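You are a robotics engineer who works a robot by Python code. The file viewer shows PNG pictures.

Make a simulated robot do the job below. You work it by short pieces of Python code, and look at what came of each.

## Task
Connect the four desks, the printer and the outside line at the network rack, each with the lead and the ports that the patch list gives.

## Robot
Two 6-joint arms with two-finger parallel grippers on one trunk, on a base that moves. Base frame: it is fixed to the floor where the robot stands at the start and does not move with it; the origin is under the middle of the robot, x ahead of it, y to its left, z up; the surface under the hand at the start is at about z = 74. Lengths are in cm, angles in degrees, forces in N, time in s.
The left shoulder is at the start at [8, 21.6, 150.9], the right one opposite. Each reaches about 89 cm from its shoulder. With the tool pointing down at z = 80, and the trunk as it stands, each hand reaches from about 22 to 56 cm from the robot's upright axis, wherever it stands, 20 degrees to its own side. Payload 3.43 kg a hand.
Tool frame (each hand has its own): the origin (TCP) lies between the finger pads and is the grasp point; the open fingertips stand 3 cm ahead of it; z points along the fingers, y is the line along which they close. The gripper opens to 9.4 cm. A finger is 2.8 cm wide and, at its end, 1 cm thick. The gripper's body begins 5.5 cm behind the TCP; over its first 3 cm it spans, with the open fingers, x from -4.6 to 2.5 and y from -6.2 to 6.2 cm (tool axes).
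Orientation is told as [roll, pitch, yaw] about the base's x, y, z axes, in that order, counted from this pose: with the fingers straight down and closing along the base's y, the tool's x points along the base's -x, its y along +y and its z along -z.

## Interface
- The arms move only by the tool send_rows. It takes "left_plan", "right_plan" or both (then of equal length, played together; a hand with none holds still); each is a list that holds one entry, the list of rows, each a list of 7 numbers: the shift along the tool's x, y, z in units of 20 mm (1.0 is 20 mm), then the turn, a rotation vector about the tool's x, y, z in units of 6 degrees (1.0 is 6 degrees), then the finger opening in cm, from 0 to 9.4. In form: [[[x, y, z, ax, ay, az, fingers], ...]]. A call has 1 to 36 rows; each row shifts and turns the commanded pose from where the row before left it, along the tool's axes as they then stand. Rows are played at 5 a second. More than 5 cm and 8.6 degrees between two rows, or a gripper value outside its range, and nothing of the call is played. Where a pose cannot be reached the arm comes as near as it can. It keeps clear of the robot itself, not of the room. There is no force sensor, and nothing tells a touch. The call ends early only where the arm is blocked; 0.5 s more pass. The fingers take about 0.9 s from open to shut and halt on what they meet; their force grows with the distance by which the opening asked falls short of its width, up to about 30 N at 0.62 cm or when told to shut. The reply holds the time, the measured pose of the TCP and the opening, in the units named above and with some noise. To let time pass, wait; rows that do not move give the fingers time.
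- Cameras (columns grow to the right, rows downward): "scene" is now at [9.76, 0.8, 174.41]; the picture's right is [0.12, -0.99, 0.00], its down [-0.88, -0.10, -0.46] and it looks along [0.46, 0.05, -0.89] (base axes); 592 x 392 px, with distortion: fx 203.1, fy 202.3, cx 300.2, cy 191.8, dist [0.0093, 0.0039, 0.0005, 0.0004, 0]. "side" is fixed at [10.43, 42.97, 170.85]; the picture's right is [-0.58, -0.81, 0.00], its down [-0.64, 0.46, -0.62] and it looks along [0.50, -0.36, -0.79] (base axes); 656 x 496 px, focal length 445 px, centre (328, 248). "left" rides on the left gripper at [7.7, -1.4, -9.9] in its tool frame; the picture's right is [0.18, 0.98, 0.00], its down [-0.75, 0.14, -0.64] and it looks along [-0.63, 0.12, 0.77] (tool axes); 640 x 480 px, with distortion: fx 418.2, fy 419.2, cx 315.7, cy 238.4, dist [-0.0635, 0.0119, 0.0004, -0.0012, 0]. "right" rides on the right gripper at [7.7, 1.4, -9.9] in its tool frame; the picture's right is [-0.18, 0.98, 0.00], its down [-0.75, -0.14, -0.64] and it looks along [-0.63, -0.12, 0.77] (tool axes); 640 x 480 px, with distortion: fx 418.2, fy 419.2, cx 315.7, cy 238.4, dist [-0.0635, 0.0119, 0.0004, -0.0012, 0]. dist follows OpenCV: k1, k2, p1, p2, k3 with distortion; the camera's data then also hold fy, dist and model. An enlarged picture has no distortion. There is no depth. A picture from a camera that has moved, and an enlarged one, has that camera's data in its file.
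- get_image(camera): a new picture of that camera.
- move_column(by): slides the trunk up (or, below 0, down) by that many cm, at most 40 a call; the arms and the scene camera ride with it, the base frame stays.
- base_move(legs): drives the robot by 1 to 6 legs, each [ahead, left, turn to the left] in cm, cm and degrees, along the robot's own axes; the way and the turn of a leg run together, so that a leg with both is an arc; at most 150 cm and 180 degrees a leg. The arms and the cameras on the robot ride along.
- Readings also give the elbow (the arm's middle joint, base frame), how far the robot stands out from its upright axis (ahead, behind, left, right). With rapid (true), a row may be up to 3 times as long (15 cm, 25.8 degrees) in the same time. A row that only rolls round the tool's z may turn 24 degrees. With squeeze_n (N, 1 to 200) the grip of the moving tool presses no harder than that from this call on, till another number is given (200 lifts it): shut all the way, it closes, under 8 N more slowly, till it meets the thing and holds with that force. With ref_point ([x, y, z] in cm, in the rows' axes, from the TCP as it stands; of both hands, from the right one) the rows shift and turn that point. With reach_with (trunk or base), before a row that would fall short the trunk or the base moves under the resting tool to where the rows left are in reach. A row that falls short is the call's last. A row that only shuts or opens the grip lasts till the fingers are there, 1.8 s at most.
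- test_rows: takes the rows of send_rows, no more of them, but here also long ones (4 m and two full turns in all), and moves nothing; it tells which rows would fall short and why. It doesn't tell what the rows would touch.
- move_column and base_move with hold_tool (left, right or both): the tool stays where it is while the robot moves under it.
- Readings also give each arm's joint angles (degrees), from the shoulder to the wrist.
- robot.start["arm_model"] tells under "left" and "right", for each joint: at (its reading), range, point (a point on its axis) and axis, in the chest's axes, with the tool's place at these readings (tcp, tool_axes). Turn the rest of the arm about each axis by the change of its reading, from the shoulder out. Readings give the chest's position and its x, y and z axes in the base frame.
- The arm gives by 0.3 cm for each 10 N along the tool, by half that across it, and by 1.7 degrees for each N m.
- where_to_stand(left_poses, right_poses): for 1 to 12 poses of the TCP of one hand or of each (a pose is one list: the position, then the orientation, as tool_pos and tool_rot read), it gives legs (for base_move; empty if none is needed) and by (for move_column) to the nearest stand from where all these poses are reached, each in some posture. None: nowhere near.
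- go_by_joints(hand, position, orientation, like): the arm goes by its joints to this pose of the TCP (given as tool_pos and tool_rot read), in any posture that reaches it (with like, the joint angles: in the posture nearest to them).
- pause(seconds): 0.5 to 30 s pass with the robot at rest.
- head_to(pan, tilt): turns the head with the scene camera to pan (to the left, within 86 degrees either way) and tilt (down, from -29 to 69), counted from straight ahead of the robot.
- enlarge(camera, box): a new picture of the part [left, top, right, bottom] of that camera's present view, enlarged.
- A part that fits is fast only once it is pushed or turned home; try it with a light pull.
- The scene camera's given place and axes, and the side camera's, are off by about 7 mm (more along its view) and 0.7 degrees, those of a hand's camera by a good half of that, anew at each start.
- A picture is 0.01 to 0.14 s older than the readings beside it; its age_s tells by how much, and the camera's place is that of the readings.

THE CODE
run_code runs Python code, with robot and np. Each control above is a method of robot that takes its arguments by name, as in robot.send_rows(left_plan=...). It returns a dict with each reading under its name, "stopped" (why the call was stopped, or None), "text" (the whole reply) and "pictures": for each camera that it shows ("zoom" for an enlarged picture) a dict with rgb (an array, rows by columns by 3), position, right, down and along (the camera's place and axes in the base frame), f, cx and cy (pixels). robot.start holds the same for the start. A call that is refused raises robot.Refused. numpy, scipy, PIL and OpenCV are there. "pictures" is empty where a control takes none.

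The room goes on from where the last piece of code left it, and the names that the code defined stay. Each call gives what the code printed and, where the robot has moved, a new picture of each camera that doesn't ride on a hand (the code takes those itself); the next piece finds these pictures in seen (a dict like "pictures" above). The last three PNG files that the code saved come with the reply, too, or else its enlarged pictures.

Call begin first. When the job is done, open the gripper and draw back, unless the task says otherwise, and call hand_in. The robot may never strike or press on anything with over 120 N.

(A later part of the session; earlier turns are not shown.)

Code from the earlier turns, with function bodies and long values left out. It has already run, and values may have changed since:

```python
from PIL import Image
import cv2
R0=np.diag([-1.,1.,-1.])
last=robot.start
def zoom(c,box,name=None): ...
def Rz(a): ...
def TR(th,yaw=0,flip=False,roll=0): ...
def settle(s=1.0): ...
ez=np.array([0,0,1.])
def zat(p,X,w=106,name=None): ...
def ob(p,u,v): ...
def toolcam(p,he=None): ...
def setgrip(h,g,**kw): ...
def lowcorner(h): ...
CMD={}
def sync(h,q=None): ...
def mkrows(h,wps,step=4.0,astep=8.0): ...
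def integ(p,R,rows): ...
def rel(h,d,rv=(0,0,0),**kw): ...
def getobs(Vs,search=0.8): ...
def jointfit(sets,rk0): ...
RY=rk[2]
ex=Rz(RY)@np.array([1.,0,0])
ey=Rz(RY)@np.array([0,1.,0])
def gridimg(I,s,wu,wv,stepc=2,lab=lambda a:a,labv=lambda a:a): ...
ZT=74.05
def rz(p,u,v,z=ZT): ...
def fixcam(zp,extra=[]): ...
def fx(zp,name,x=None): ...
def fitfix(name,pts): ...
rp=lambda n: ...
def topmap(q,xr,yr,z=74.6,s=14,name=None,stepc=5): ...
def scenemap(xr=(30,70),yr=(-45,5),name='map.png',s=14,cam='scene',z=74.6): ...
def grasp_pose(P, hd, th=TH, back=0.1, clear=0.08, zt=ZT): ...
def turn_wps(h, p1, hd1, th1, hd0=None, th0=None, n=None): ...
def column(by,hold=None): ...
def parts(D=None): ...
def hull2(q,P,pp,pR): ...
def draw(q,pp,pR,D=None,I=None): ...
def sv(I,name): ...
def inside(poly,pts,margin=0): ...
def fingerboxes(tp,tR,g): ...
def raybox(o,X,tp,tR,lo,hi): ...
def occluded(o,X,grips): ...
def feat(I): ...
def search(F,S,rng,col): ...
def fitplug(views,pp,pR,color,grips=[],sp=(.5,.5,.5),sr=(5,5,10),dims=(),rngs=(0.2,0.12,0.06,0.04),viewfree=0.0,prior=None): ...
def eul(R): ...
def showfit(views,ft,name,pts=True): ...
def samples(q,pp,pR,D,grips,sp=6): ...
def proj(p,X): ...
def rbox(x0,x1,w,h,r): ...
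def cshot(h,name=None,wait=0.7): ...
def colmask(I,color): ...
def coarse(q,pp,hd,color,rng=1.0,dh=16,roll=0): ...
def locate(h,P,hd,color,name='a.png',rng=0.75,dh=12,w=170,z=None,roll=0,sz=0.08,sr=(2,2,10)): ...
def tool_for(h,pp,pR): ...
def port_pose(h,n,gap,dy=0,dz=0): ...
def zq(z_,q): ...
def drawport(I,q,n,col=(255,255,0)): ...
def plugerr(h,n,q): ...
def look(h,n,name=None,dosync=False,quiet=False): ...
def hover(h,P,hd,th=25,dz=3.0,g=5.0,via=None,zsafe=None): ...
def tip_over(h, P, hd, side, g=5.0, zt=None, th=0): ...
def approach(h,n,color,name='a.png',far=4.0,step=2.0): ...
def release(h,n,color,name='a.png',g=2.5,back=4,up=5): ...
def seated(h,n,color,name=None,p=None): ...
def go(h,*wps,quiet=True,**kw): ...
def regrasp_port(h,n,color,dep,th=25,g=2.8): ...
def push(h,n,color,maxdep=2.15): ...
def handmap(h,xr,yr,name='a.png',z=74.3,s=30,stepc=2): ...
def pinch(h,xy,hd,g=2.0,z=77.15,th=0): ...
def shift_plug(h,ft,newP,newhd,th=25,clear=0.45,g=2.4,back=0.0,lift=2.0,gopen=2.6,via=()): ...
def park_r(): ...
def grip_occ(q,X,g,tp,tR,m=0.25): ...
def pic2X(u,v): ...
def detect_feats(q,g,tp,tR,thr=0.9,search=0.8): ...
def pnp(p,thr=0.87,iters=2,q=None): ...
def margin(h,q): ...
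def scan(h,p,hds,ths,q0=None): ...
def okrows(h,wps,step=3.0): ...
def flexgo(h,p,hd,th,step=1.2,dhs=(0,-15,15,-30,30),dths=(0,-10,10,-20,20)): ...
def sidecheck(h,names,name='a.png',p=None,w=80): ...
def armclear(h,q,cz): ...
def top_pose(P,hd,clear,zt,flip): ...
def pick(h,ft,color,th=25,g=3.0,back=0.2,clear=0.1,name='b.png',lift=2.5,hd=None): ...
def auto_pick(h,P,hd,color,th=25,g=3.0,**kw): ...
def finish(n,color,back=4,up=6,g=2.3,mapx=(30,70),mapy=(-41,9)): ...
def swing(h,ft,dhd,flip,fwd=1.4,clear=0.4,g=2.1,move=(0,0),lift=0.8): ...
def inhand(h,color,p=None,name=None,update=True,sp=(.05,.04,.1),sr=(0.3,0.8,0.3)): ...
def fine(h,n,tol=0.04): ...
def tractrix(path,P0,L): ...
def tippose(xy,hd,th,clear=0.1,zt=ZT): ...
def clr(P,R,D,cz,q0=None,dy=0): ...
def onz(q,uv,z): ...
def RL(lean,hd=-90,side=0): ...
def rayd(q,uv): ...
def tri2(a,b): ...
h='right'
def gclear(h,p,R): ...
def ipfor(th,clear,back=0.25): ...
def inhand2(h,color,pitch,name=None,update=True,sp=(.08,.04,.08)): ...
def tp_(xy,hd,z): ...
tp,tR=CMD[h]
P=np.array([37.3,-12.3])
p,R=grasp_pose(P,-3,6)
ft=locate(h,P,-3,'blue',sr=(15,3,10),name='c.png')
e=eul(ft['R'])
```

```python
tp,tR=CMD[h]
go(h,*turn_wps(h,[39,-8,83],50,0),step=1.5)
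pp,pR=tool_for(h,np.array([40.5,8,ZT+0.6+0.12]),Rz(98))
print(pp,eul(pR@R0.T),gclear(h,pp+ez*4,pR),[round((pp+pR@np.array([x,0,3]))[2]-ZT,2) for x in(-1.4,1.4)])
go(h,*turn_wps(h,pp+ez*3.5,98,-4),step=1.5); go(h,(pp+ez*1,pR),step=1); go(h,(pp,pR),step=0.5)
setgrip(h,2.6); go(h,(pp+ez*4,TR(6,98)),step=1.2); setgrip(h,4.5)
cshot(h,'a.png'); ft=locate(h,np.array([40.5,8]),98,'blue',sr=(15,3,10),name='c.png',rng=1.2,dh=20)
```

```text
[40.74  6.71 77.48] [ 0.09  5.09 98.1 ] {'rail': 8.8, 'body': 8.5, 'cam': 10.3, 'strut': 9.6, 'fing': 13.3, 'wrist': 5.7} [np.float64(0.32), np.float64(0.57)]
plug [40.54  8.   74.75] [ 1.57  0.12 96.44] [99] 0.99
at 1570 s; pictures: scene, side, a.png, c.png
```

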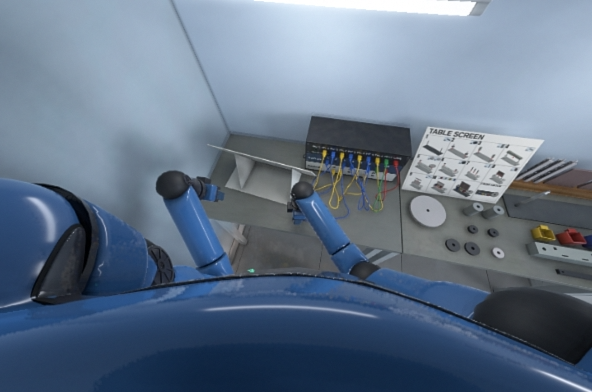

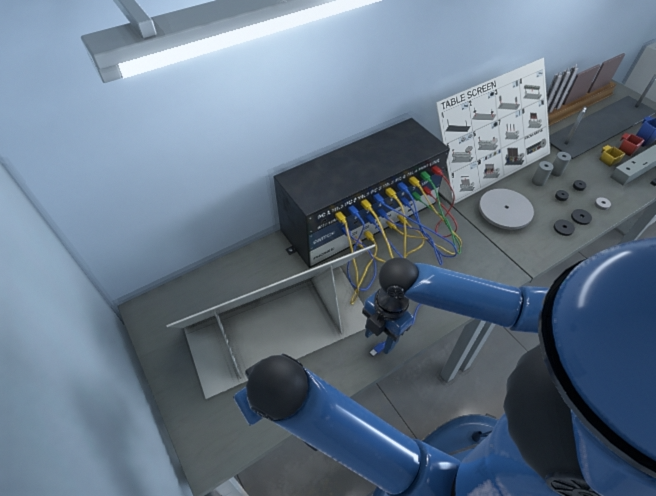

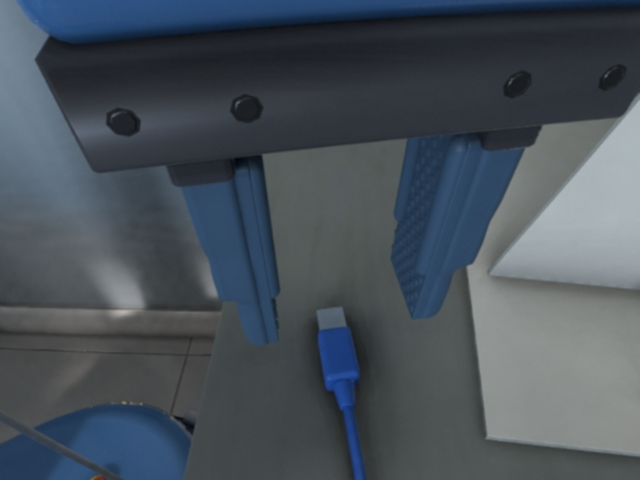

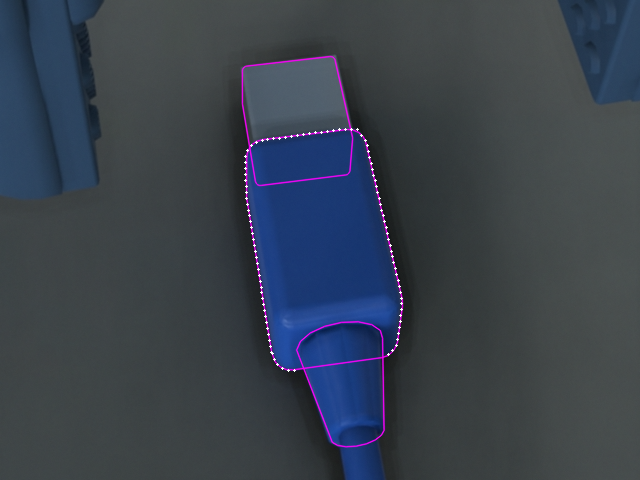

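```python
pick(h,ft,'blue',th=6,g=3.0,back=0.22,clear=0.15,lift=2.5)
go(h,*turn_wps(h,[38,-8,83],50,6),step=2); go(h,*turn_wps(h,[38,-18,85],5,8),step=2)
go(h,([40,-17,96],TR(16,RY)),step=2)
zoom('side',[330,190,490,350],'a.png')
```

```text
pre-grasp [-1.65  0.02  2.89] [-0.03  0.59 -0.16] ahead of corner 0.24 below -0.14 [143] 0.98
width 1.31 1.31
inhand [-1.67  0.07  2.86] [ -0.04 -18.76   0.06] moved [0.02 0.04 0.03] free pitch -0.2 [64] 0.88
at 1581 s; pictures: scene, side, b.png, a.png
```

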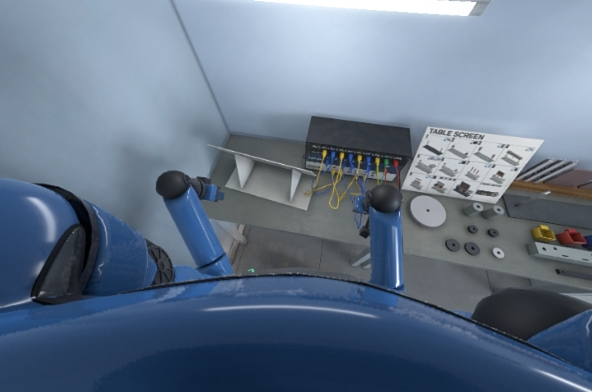

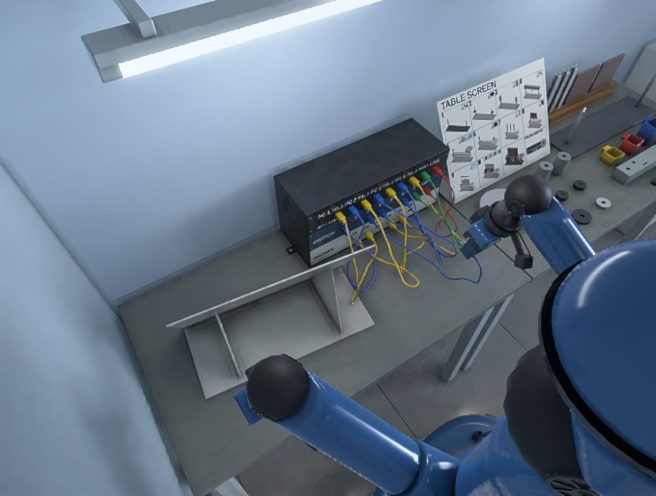

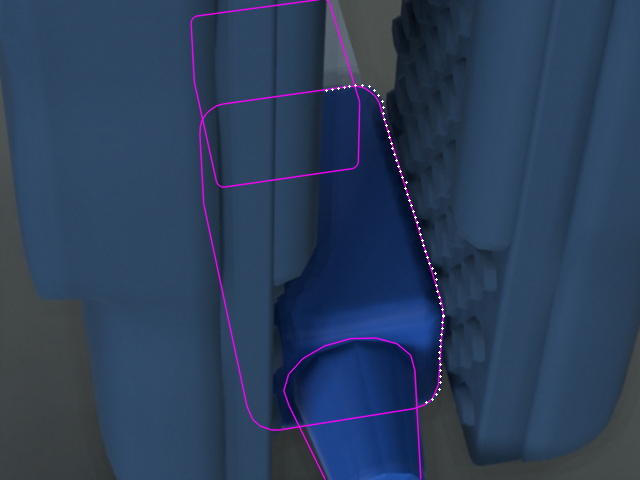

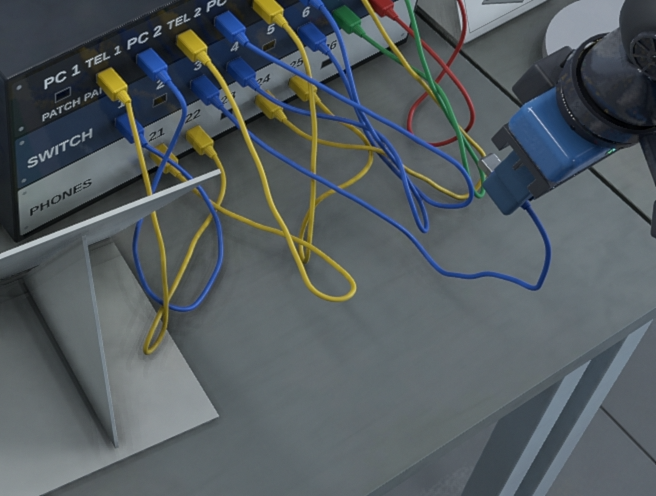

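```python
wps=[([48,-10,98],TR(14,RY))]+[port_pose(h,'PC1',*a) for a in ((8,-7,4),(3.5,-4,3.2),(1.5,-0.6,2.0),(1.1,0,0.6))]
for p,R in wps: print(np.round(p,1),min(gclear(h,p,R).items(),key=lambda t:t[1]))
go(h,*wps,step=1.5)
inhand2(h,'blue',-18.9); look(h,'PC1',dosync=True)
go(h,port_pose(h,'PC1',0.6),step=0.8); look(h,'PC1',dosync='p')
go(h,port_pose(h,'PC1',0.3),test=False); e=fine(h,'PC1'); look(h,'PC1','c.png'); cshot(h,'a.png'); zoom('side',[300,150,440,310],'b.png')
```

```text
[ 48 -10  98] ('rail', 7.2)
[57.3 -4.4 97.2] ('fing', 3.3)
[61.9 -1.7 96.4] ('cam', 4.6)
[64.1  1.6 95.2] ('cam', 3.5)
[64.5  2.2 93.8] ('cam', 2.3)
inhand2 [-1.69  0.05  2.86] [  0.03 -18.92  -0.1 ] [63] 0.76
tip [-1.1   0.03  0.51] [-0.17 -0.29  0.07] true-cmd [-0.02  0.04 -0.1 ] n (2, 9) 0.07
tip [-0.63  0.03 -0.03] [-0.26  0.2   0.07] true-cmd [-0.02  0.04 -0.02] n (2, 9) 0.1
fine [-0.27  0.    0.02]
tip [-0.27  0.    0.02] [-0.29  0.28 -0.01] true-cmd [0.04 0.01 0.03] n (1, 8) 0.05
at 1592 s; pictures: scene, side, c.png, a.png, b.png
```

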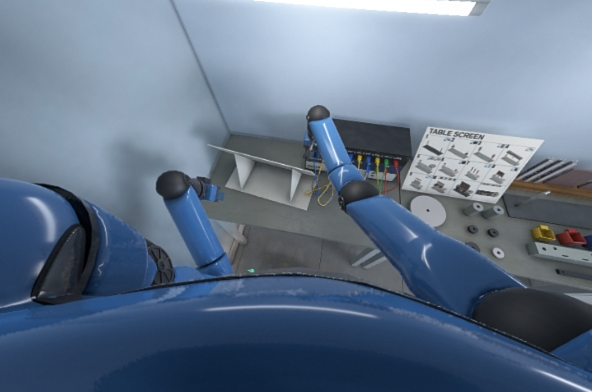

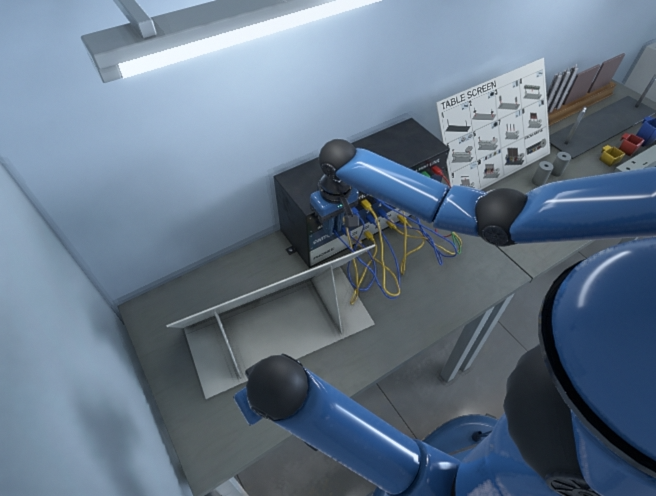

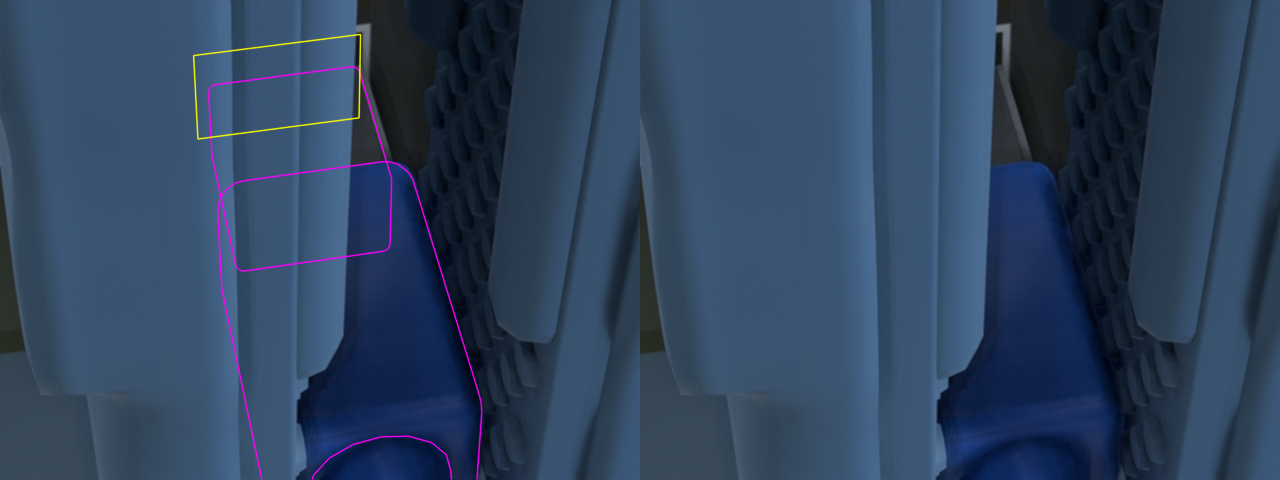

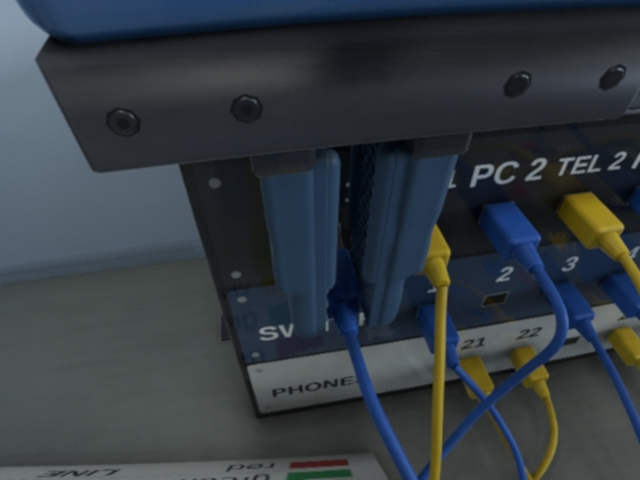

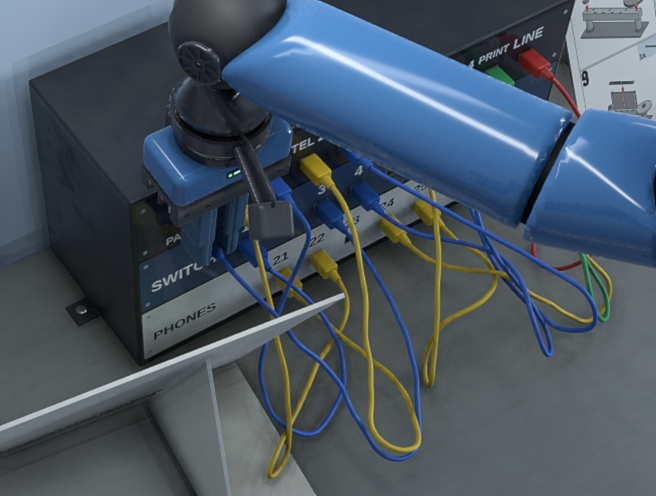

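```python
ok=push(h,'PC1','blue'); print(ok)
if ok:
    setgrip(h,2.3); tp,tR=CMD[h]
    wps=[(tp-ex*0.4+ez*1.4,tR),(tp-ex*2.5+ez*5,TR(12,RY))]
    for p,R in wps: print(min(gclear(h,p,R).items(),key=lambda t:t[1]))
    go(h,*wps,step=1.0); setgrip(h,6); seated(h,'PC1','blue','a.png')
    go(h,([62,-6,99],TR(14,RY)),([58,-12,99],TR(18,RY)),([48,-20,99],TR(18,RY)),([42,-44,97],TR(15,0)),step=3); settle(0.5); sync(h)
    scenemap((36,84),(-42,12),name='b.png',s=16); zoom('side',[310,160,480,320],'c.png')
```

```text
tip [0.49 0.   0.03] [-0.25  0.41  0.03] true-cmd [-0.04  0.01  0.05] n (1, 10) 0.07
 cmd 1.2 tip [0.93 0.03 0.03]
 cmd 1.5 tip [1.14 0.04 0.03]
 cmd 1.75 tip [1.15 0.04 0.02]
 pull test tip [1.14 0.04 0.03] deflection 0.24
inhand [-1.68  0.06  2.83] [ -0.1  -19.1    0.27] moved [-0.01  0.03  0.02] free pitch 0.4 [25] 0.76
True
('cam', 4.1)
('cam', 5.1)
seated PC1 [0.03 0.01 0.02] [ 1.47 -0.37  0.47] [110]
at 1611 s; pictures: scene, side, a.png, b.png, c.png
```

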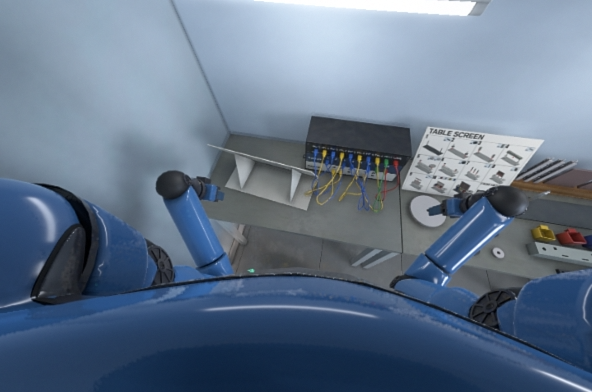

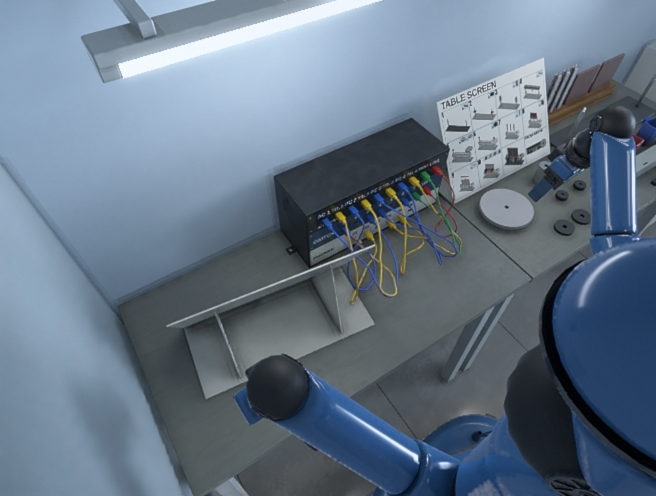

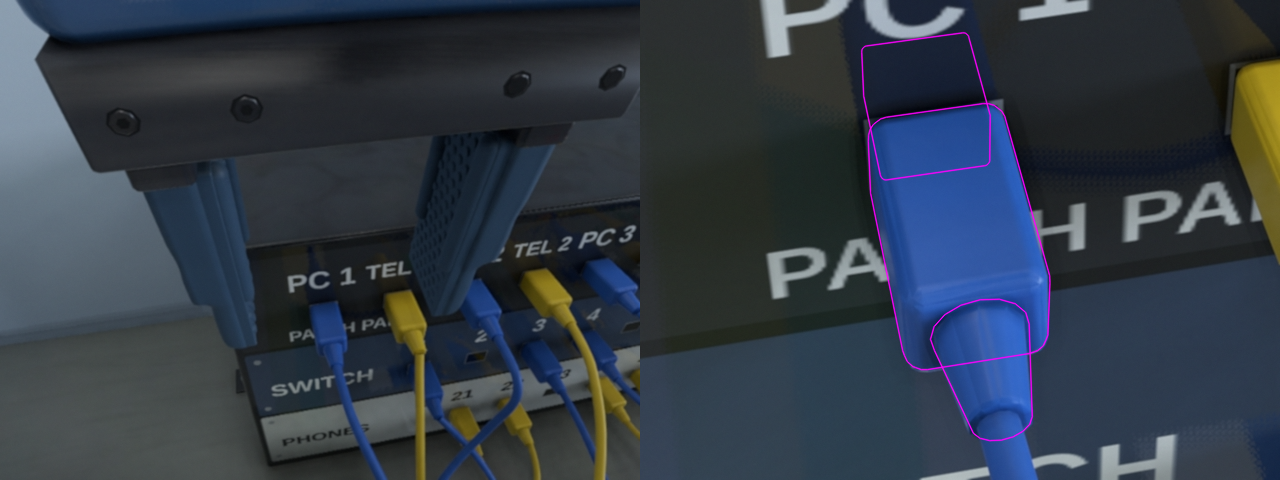

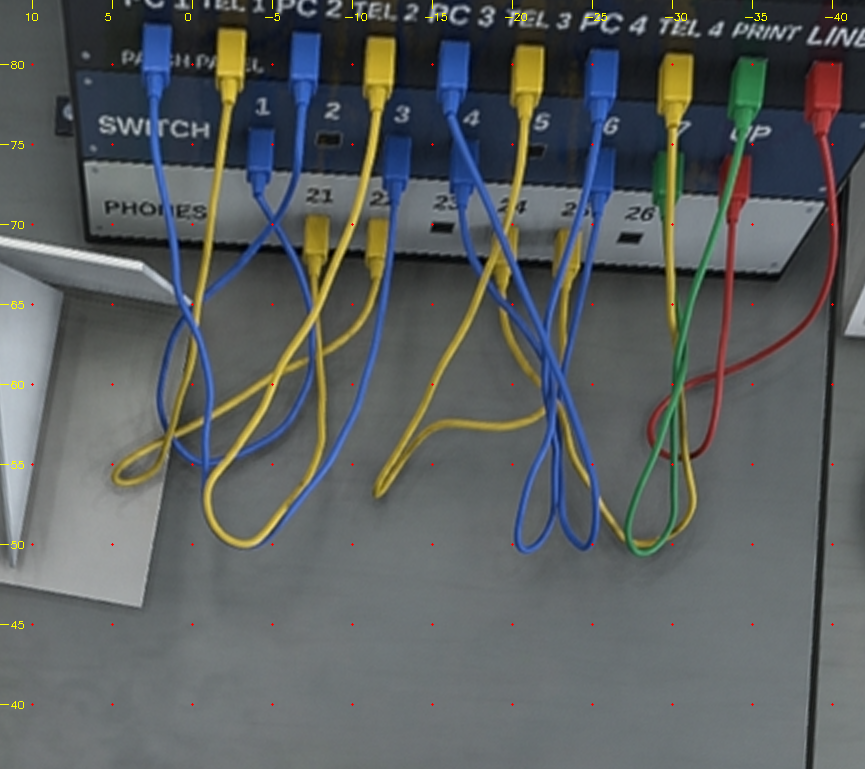

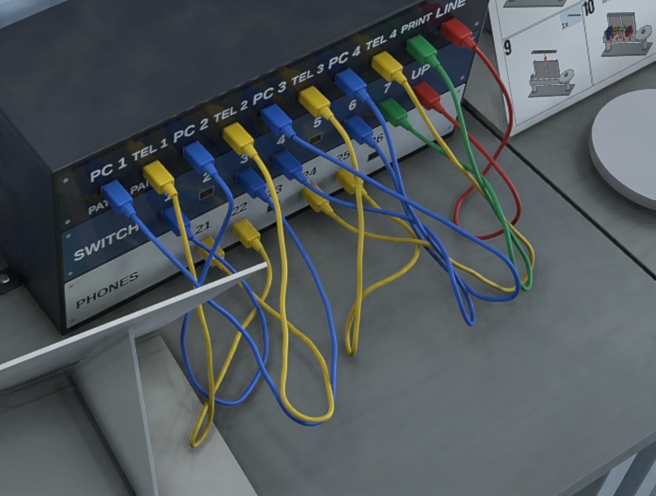

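```python
column(3.5)
go(h,([50,-25,100],TR(20,-10)),g=9.4)
w=turn_wps(h,[61.5,-14,99.5],-75,22)
print([min(gclear(h,p,R).values()) for p,R in w]); go(h,*w,step=2.5)
p=sidecheck(h,['PC4','TEL4','PRINT','LINE','S6','S7','UP','P24','P25'],'a.png'); sv(np.asarray(p['rgb']),'b.png')
```

```text
[0.31, -0.17, 141.33]
left: [37.94, 35.86, 101.32] [-0.3, -20.4, -0.2] g=2.95 j=[32.5, -7.2, 0.0, 133.3, 11.7, -108.6, -27.4]
right: [42.03, -44.01, 100.53] [0.2, -14.8, 0.0] g=5.96 j=[38.3, 6.5, 0.0, 117.4, 10.0, -111.9, -33.4]
[16.1, 8.5, 8.2]
PC4 [0.05 0.04 0.08] [157] 0.92
TEL4 [0.07 0.01 0.04] [138] 0.98
PRINT [ 0.06 -0.06 -0.04] [122] 0.98
LINE [ 0.12 -0.06 -0.  ] [108] 0.98
S6 [ 0.13 -0.15 -0.16] [114] 0.85
S7 [ 0.11 -0.09 -0.06] [76] 0.97
UP [ 0.15 -0.06 -0.09] [88] 0.95
P24 fit failed
P25 [ 0.11  0.01 -0.03] [95] 0.99
at 1617 s; pictures: scene, side, a.png, b.png
```

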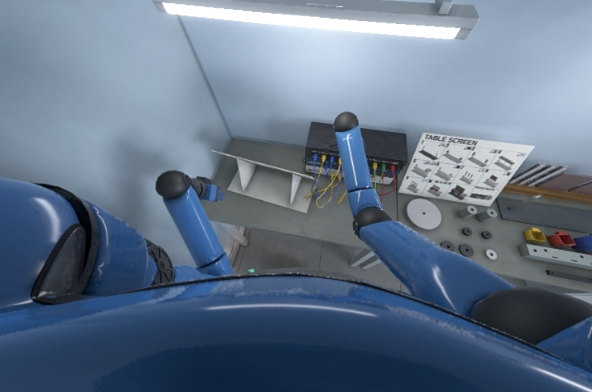

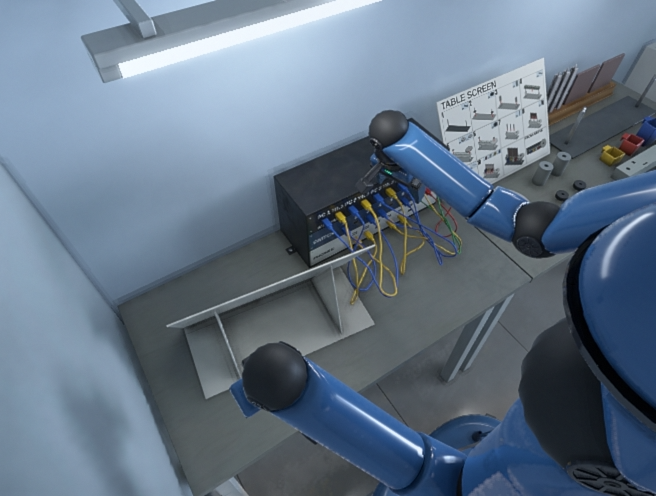

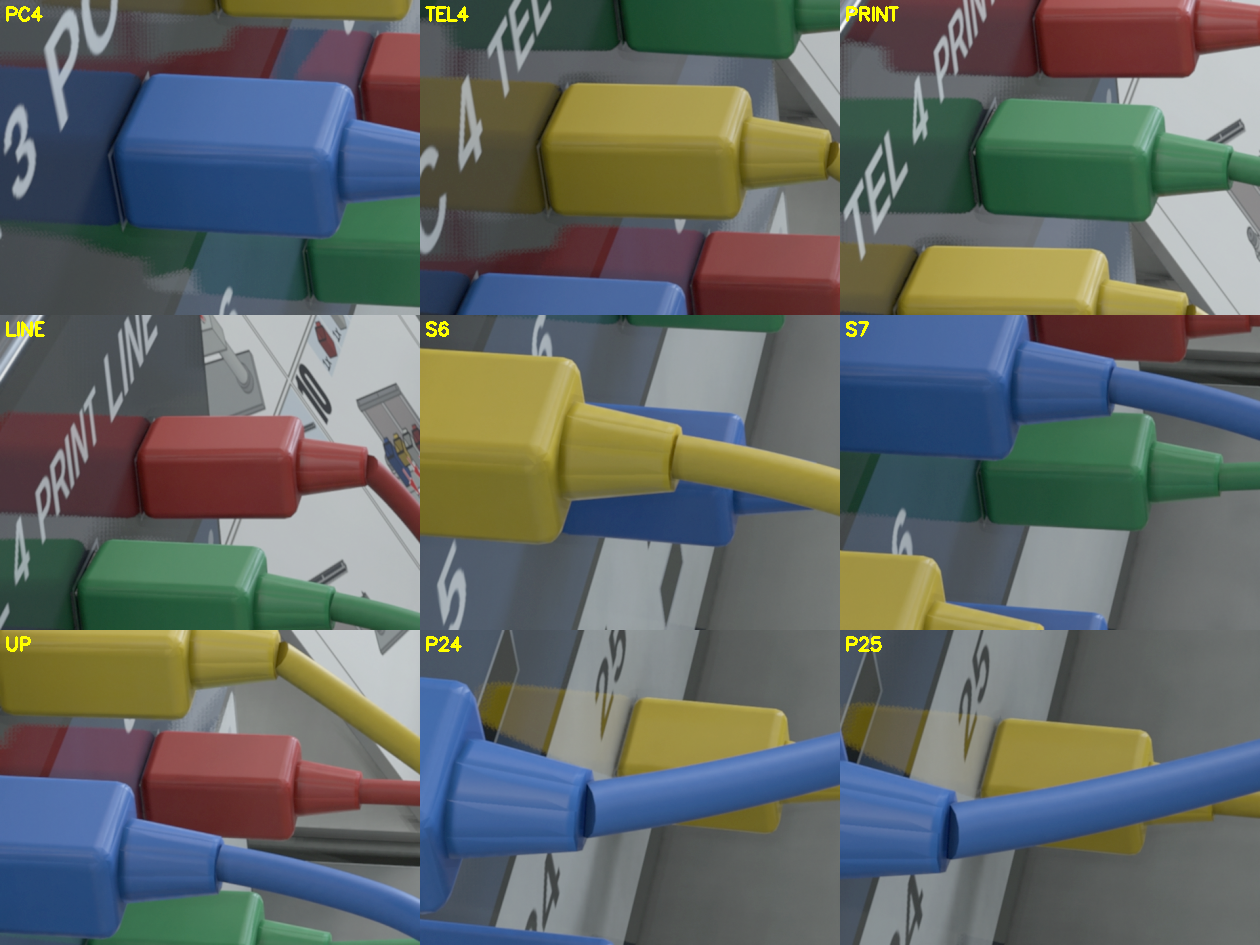

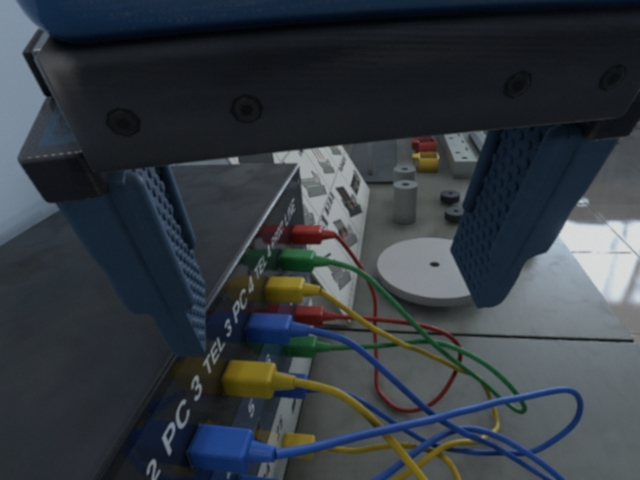

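```python
go(h,*turn_wps(h,[60,-18,100],0,20),step=2.5)
w=turn_wps(h,[61,-17,99.5],65,22); print([min(gclear(h,p,R).values()) for p,R in w]); go(h,*w,step=2.5)
p=sidecheck(h,['PC1','TEL1','PC2','TEL2','PC3','S1','S3','P21','P22'],'a.png'); sv(np.asarray(p['rgb']),'b.png')
```

```text
[16.3, 16.5, 16.2]
PC1 [ 0.14 -0.02 -0.03] [32] 0.78
TEL1 [-0.14  0.02  0.27] [115] 0.99
PC2 [-0.11  0.1   0.21] [127] 0.98
TEL2 [-0.14 -0.02  0.25] [143] 0.99
PC3 [-0.07  0.08  0.14] [158] 1.0
S1 [-0.03  0.24  0.17] [89] 0.76
S3 [0.   0.21 0.05] [134] 1.0
P21 [0.19 0.03 0.05] [19] 0.68
P22 [-0.02  0.08  0.04] [11] 0.82
at 1623 s; pictures: scene, side, a.png, b.png
```

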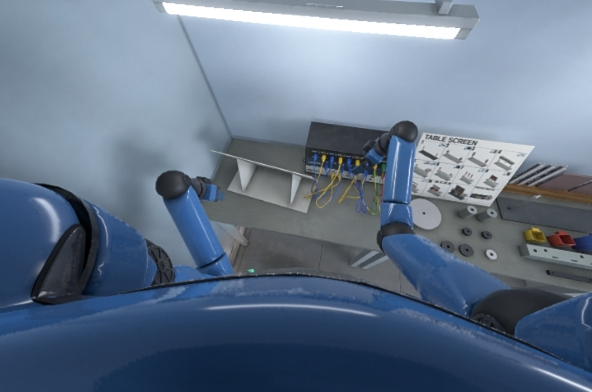

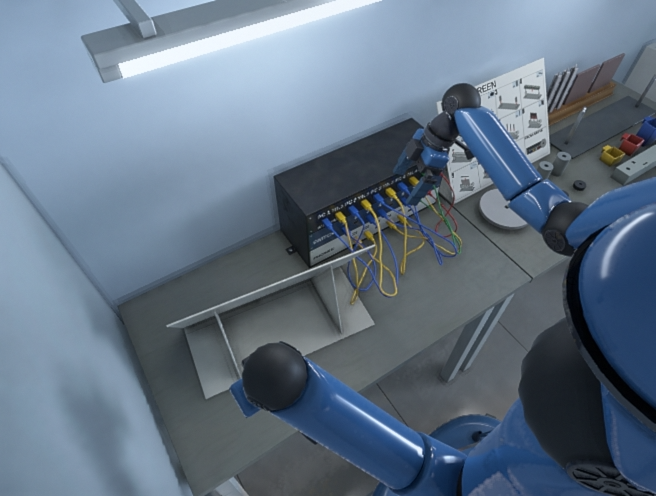

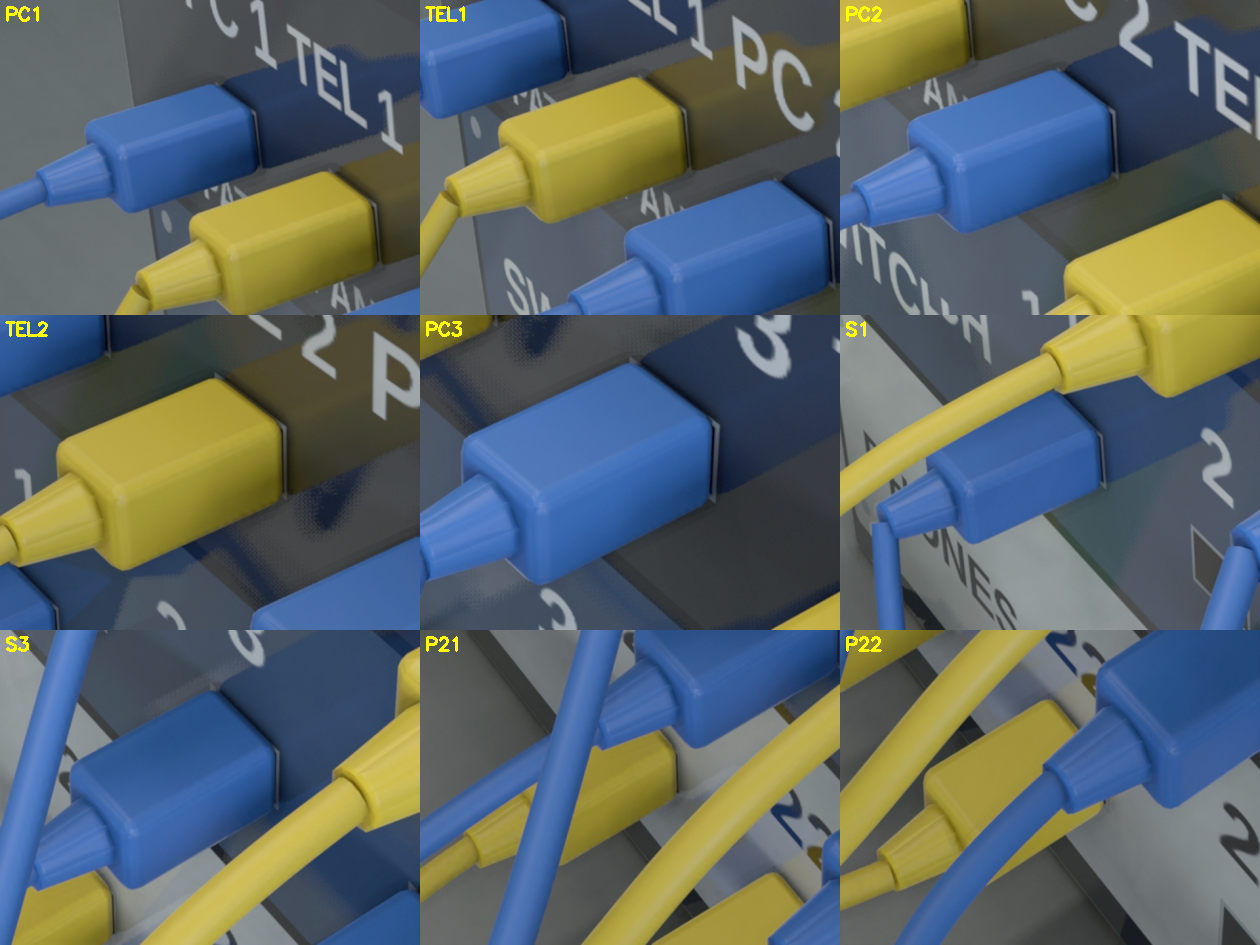

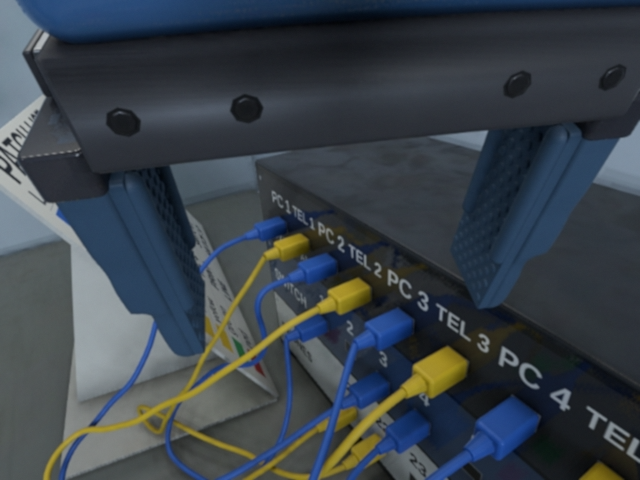

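```python
go(h,*turn_wps(h,[57,-30,101],RY,25),g=2.4,step=2.5)
q,e=regrasp_port(h,'PRINT','green',1.15,g=2.4); cshot(h,'a.png')
```

```text
w 1.28
inhand [-1.53  0.03  3.41] [-0.01 -0.35  0.2 ] moved [-0.01 -0.    0.04] free pitch -0.5 [17] 1.0
tip [ 1.12 -0.01  0.01] [ 0.01 -0.14  0.51] true-cmd [-0.01 -0.03 -0.01] n (1, 10) 0.05
at 1633 s; pictures: scene, side, a.png
```

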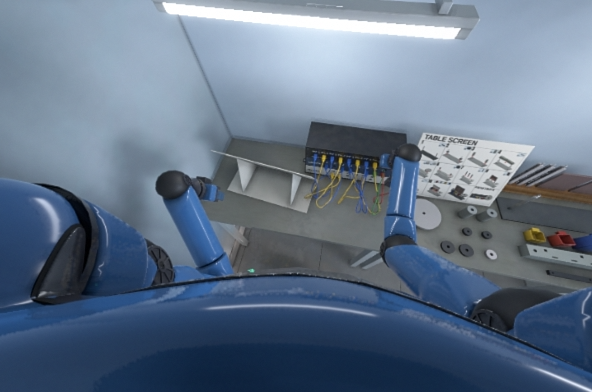

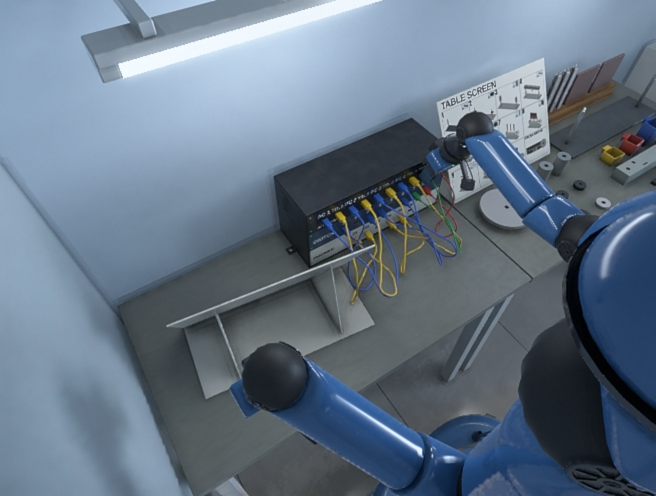

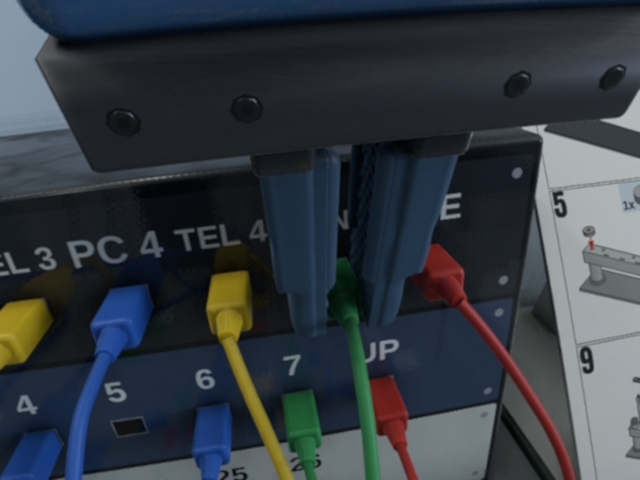

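```python
n='PRINT'
for dep in (1.35,1.6,1.8,1.9):
    go(h,port_pose(h,n,-dep),step=0.25,test=False,quiet=None); q,e=look(h,n,quiet=True); print(' cmd',dep,'tip',e[0],e[1])
d0=e[0][0]
go(h,port_pose(h,n,-(d0-0.25)),step=0.3,test=False,quiet=None); q,e=look(h,n,quiet=True); print(' pull tip',e[0],'deflection',round((q['tp2']-CMD[h][0])@ex,2))
inhand(h,'green',update=False)
go(h,port_pose(h,n,-(d0+0.1)),test=False)
release(h,n,'green',back=4,up=6,g=2.3)
go(h,*turn_wps(h,[61.5,-14,99.5],-75,22),g=9.4,step=2.5)
p=sidecheck(h,['TEL4','PRINT','LINE'],'b.png',w=60)
```

```text
cmd 1.35 tip [ 1.13 -0.01  0.01] [0.03 0.26 0.03]
 cmd 1.6 tip [ 1.19 -0.01  0.01] [0.04 0.35 0.06]
 cmd 1.8 tip [ 1.2  -0.01  0.  ] [0.11 0.64 0.11]
 cmd 1.9 tip [ 1.21 -0.    0.  ] [0.11 0.78 0.09]
 pull tip [ 1.2  -0.    0.01] deflection 0.23
inhand [-1.53  0.04  3.39] [-0.03 -0.71  0.23] moved [-0.01  0.01  0.02] free pitch -0.8 [18] 0.89
seated PRINT [0.05 0.01 0.04] [ 2.91 -1.05  0.4 ] [100]
TEL4 [ 0.02 -0.02 -0.06] [183] 0.96
PRINT [ 0.03 -0.1  -0.1 ] [161] 0.94
LINE [ 0.   -0.04 -0.06] [144] 0.94
at 1648 s; pictures: scene, side, a.png, b.png
```

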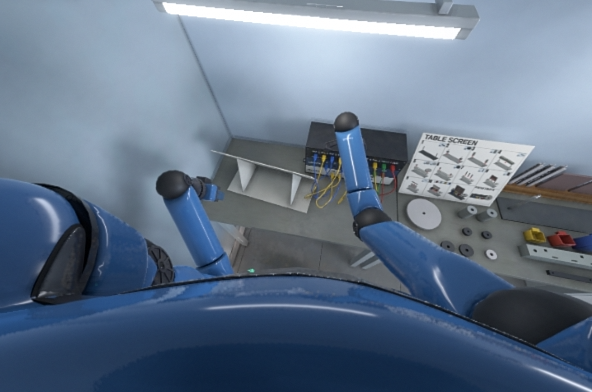

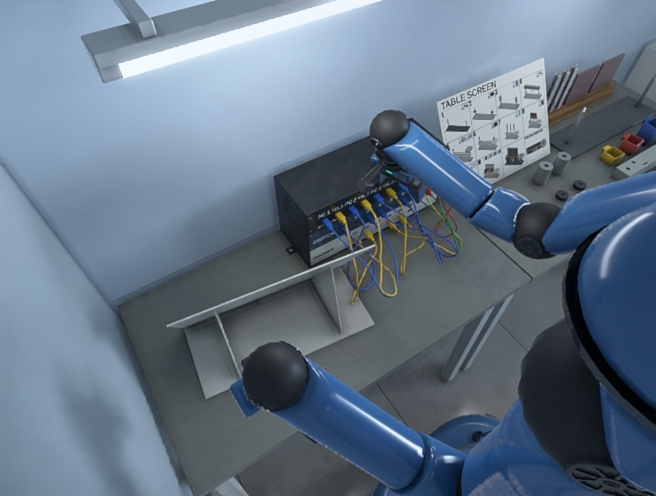

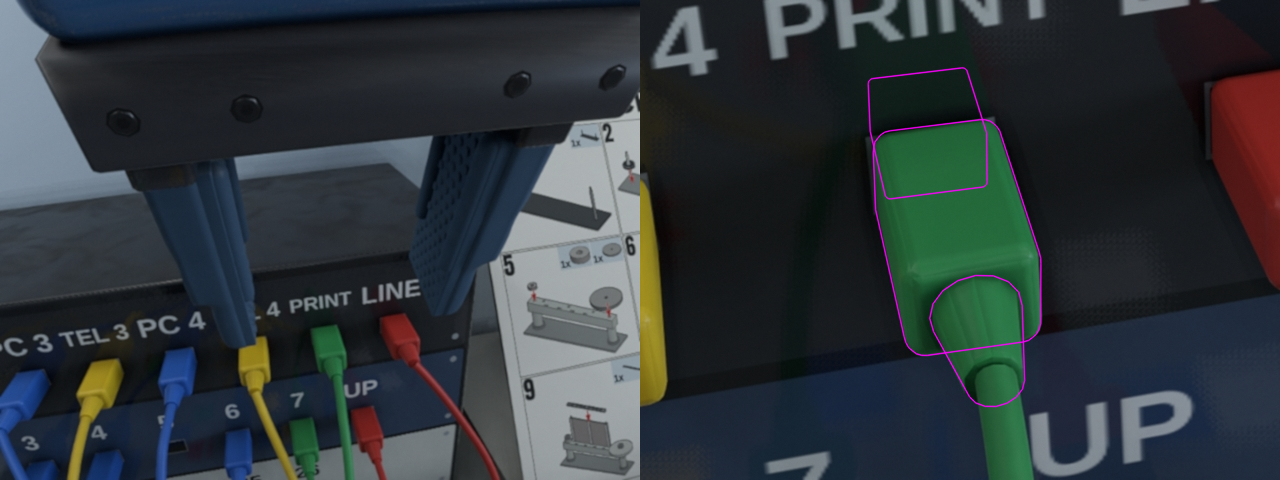

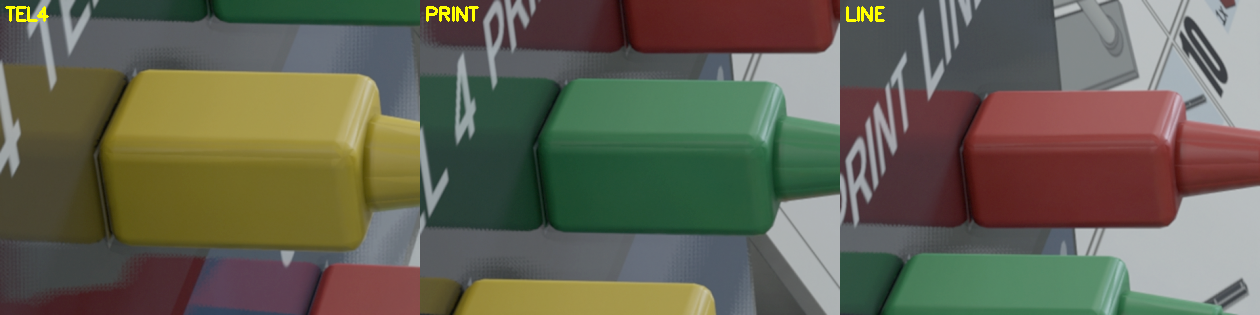

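```python
groups=[(['S1','PC1','TEL1'],'S1',30),(['P21','PC2'],'P21',16.3),(['S3','TEL2'],'S3',30),(['P22','S4','PC3'],'P22',16.3),(['P24','TEL3'],'P24',16.3),(['S6','PC4'],'S6',30),(['P25','S7','TEL4'],'P25',16.3),(['UP','PRINT'],'UP',30),(['LINE'],'LINE',30)]
tiles={}
def graze(groups):
    for names_,n0,al in groups:
        X=rp(n0); cam=X-ex*5.0+ez*(109.4-X[2])+ey*(109.4-X[2])*np.tan(np.radians(al))
        R=TR(0,-90+RY); tp=cam-R@np.array([7.7,1.4,-9.9])
        c_=min(gclear(h,tp,R).values())
        if c_<2: print('skip',n0,c_); continue
        go(h,(tp,R),g=0.6,step=3); p=cshot(h)
        for n in names_:
            d=np.linalg.norm(rp(n)-cam); zz=zat(p,rp(n)-ex*0.7,int(418*4.2/d))
            I=np.ascontiguousarray(cv2.resize(np.asarray(zz['rgb'])[::-1,::-1],(400,300),interpolation=cv2.INTER_AREA))
            I=np.clip(255*(I/255.)**0.7,0,255).astype(np.uint8); cv2.putText(I,n,(5,20),0,0.6,(255,255,0),2); tiles[n]=I
setgrip(h,0.6); graze(groups)
def sheet(ns,name,w=4):
    ims=[tiles[n] for n in ns if n in tiles]
    while len(ims)%w: ims.append(np.zeros_like(ims[0]))
    Image.fromarray(np.vstack([np.hstack(ims[i:i+w]) for i in range(0,len(ims),w)])).save(name)
sheet(['PC1','TEL1','PC2','TEL2','PC3','TEL3','PC4','TEL4','PRINT','LINE'],'a.png'); sheet(['S1','S3','S4','S6','S7','UP','P21','P22','P24','P25'],'b.png')
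```

```text
at 1666 s; pictures: scene, side, a.png, b.png
```

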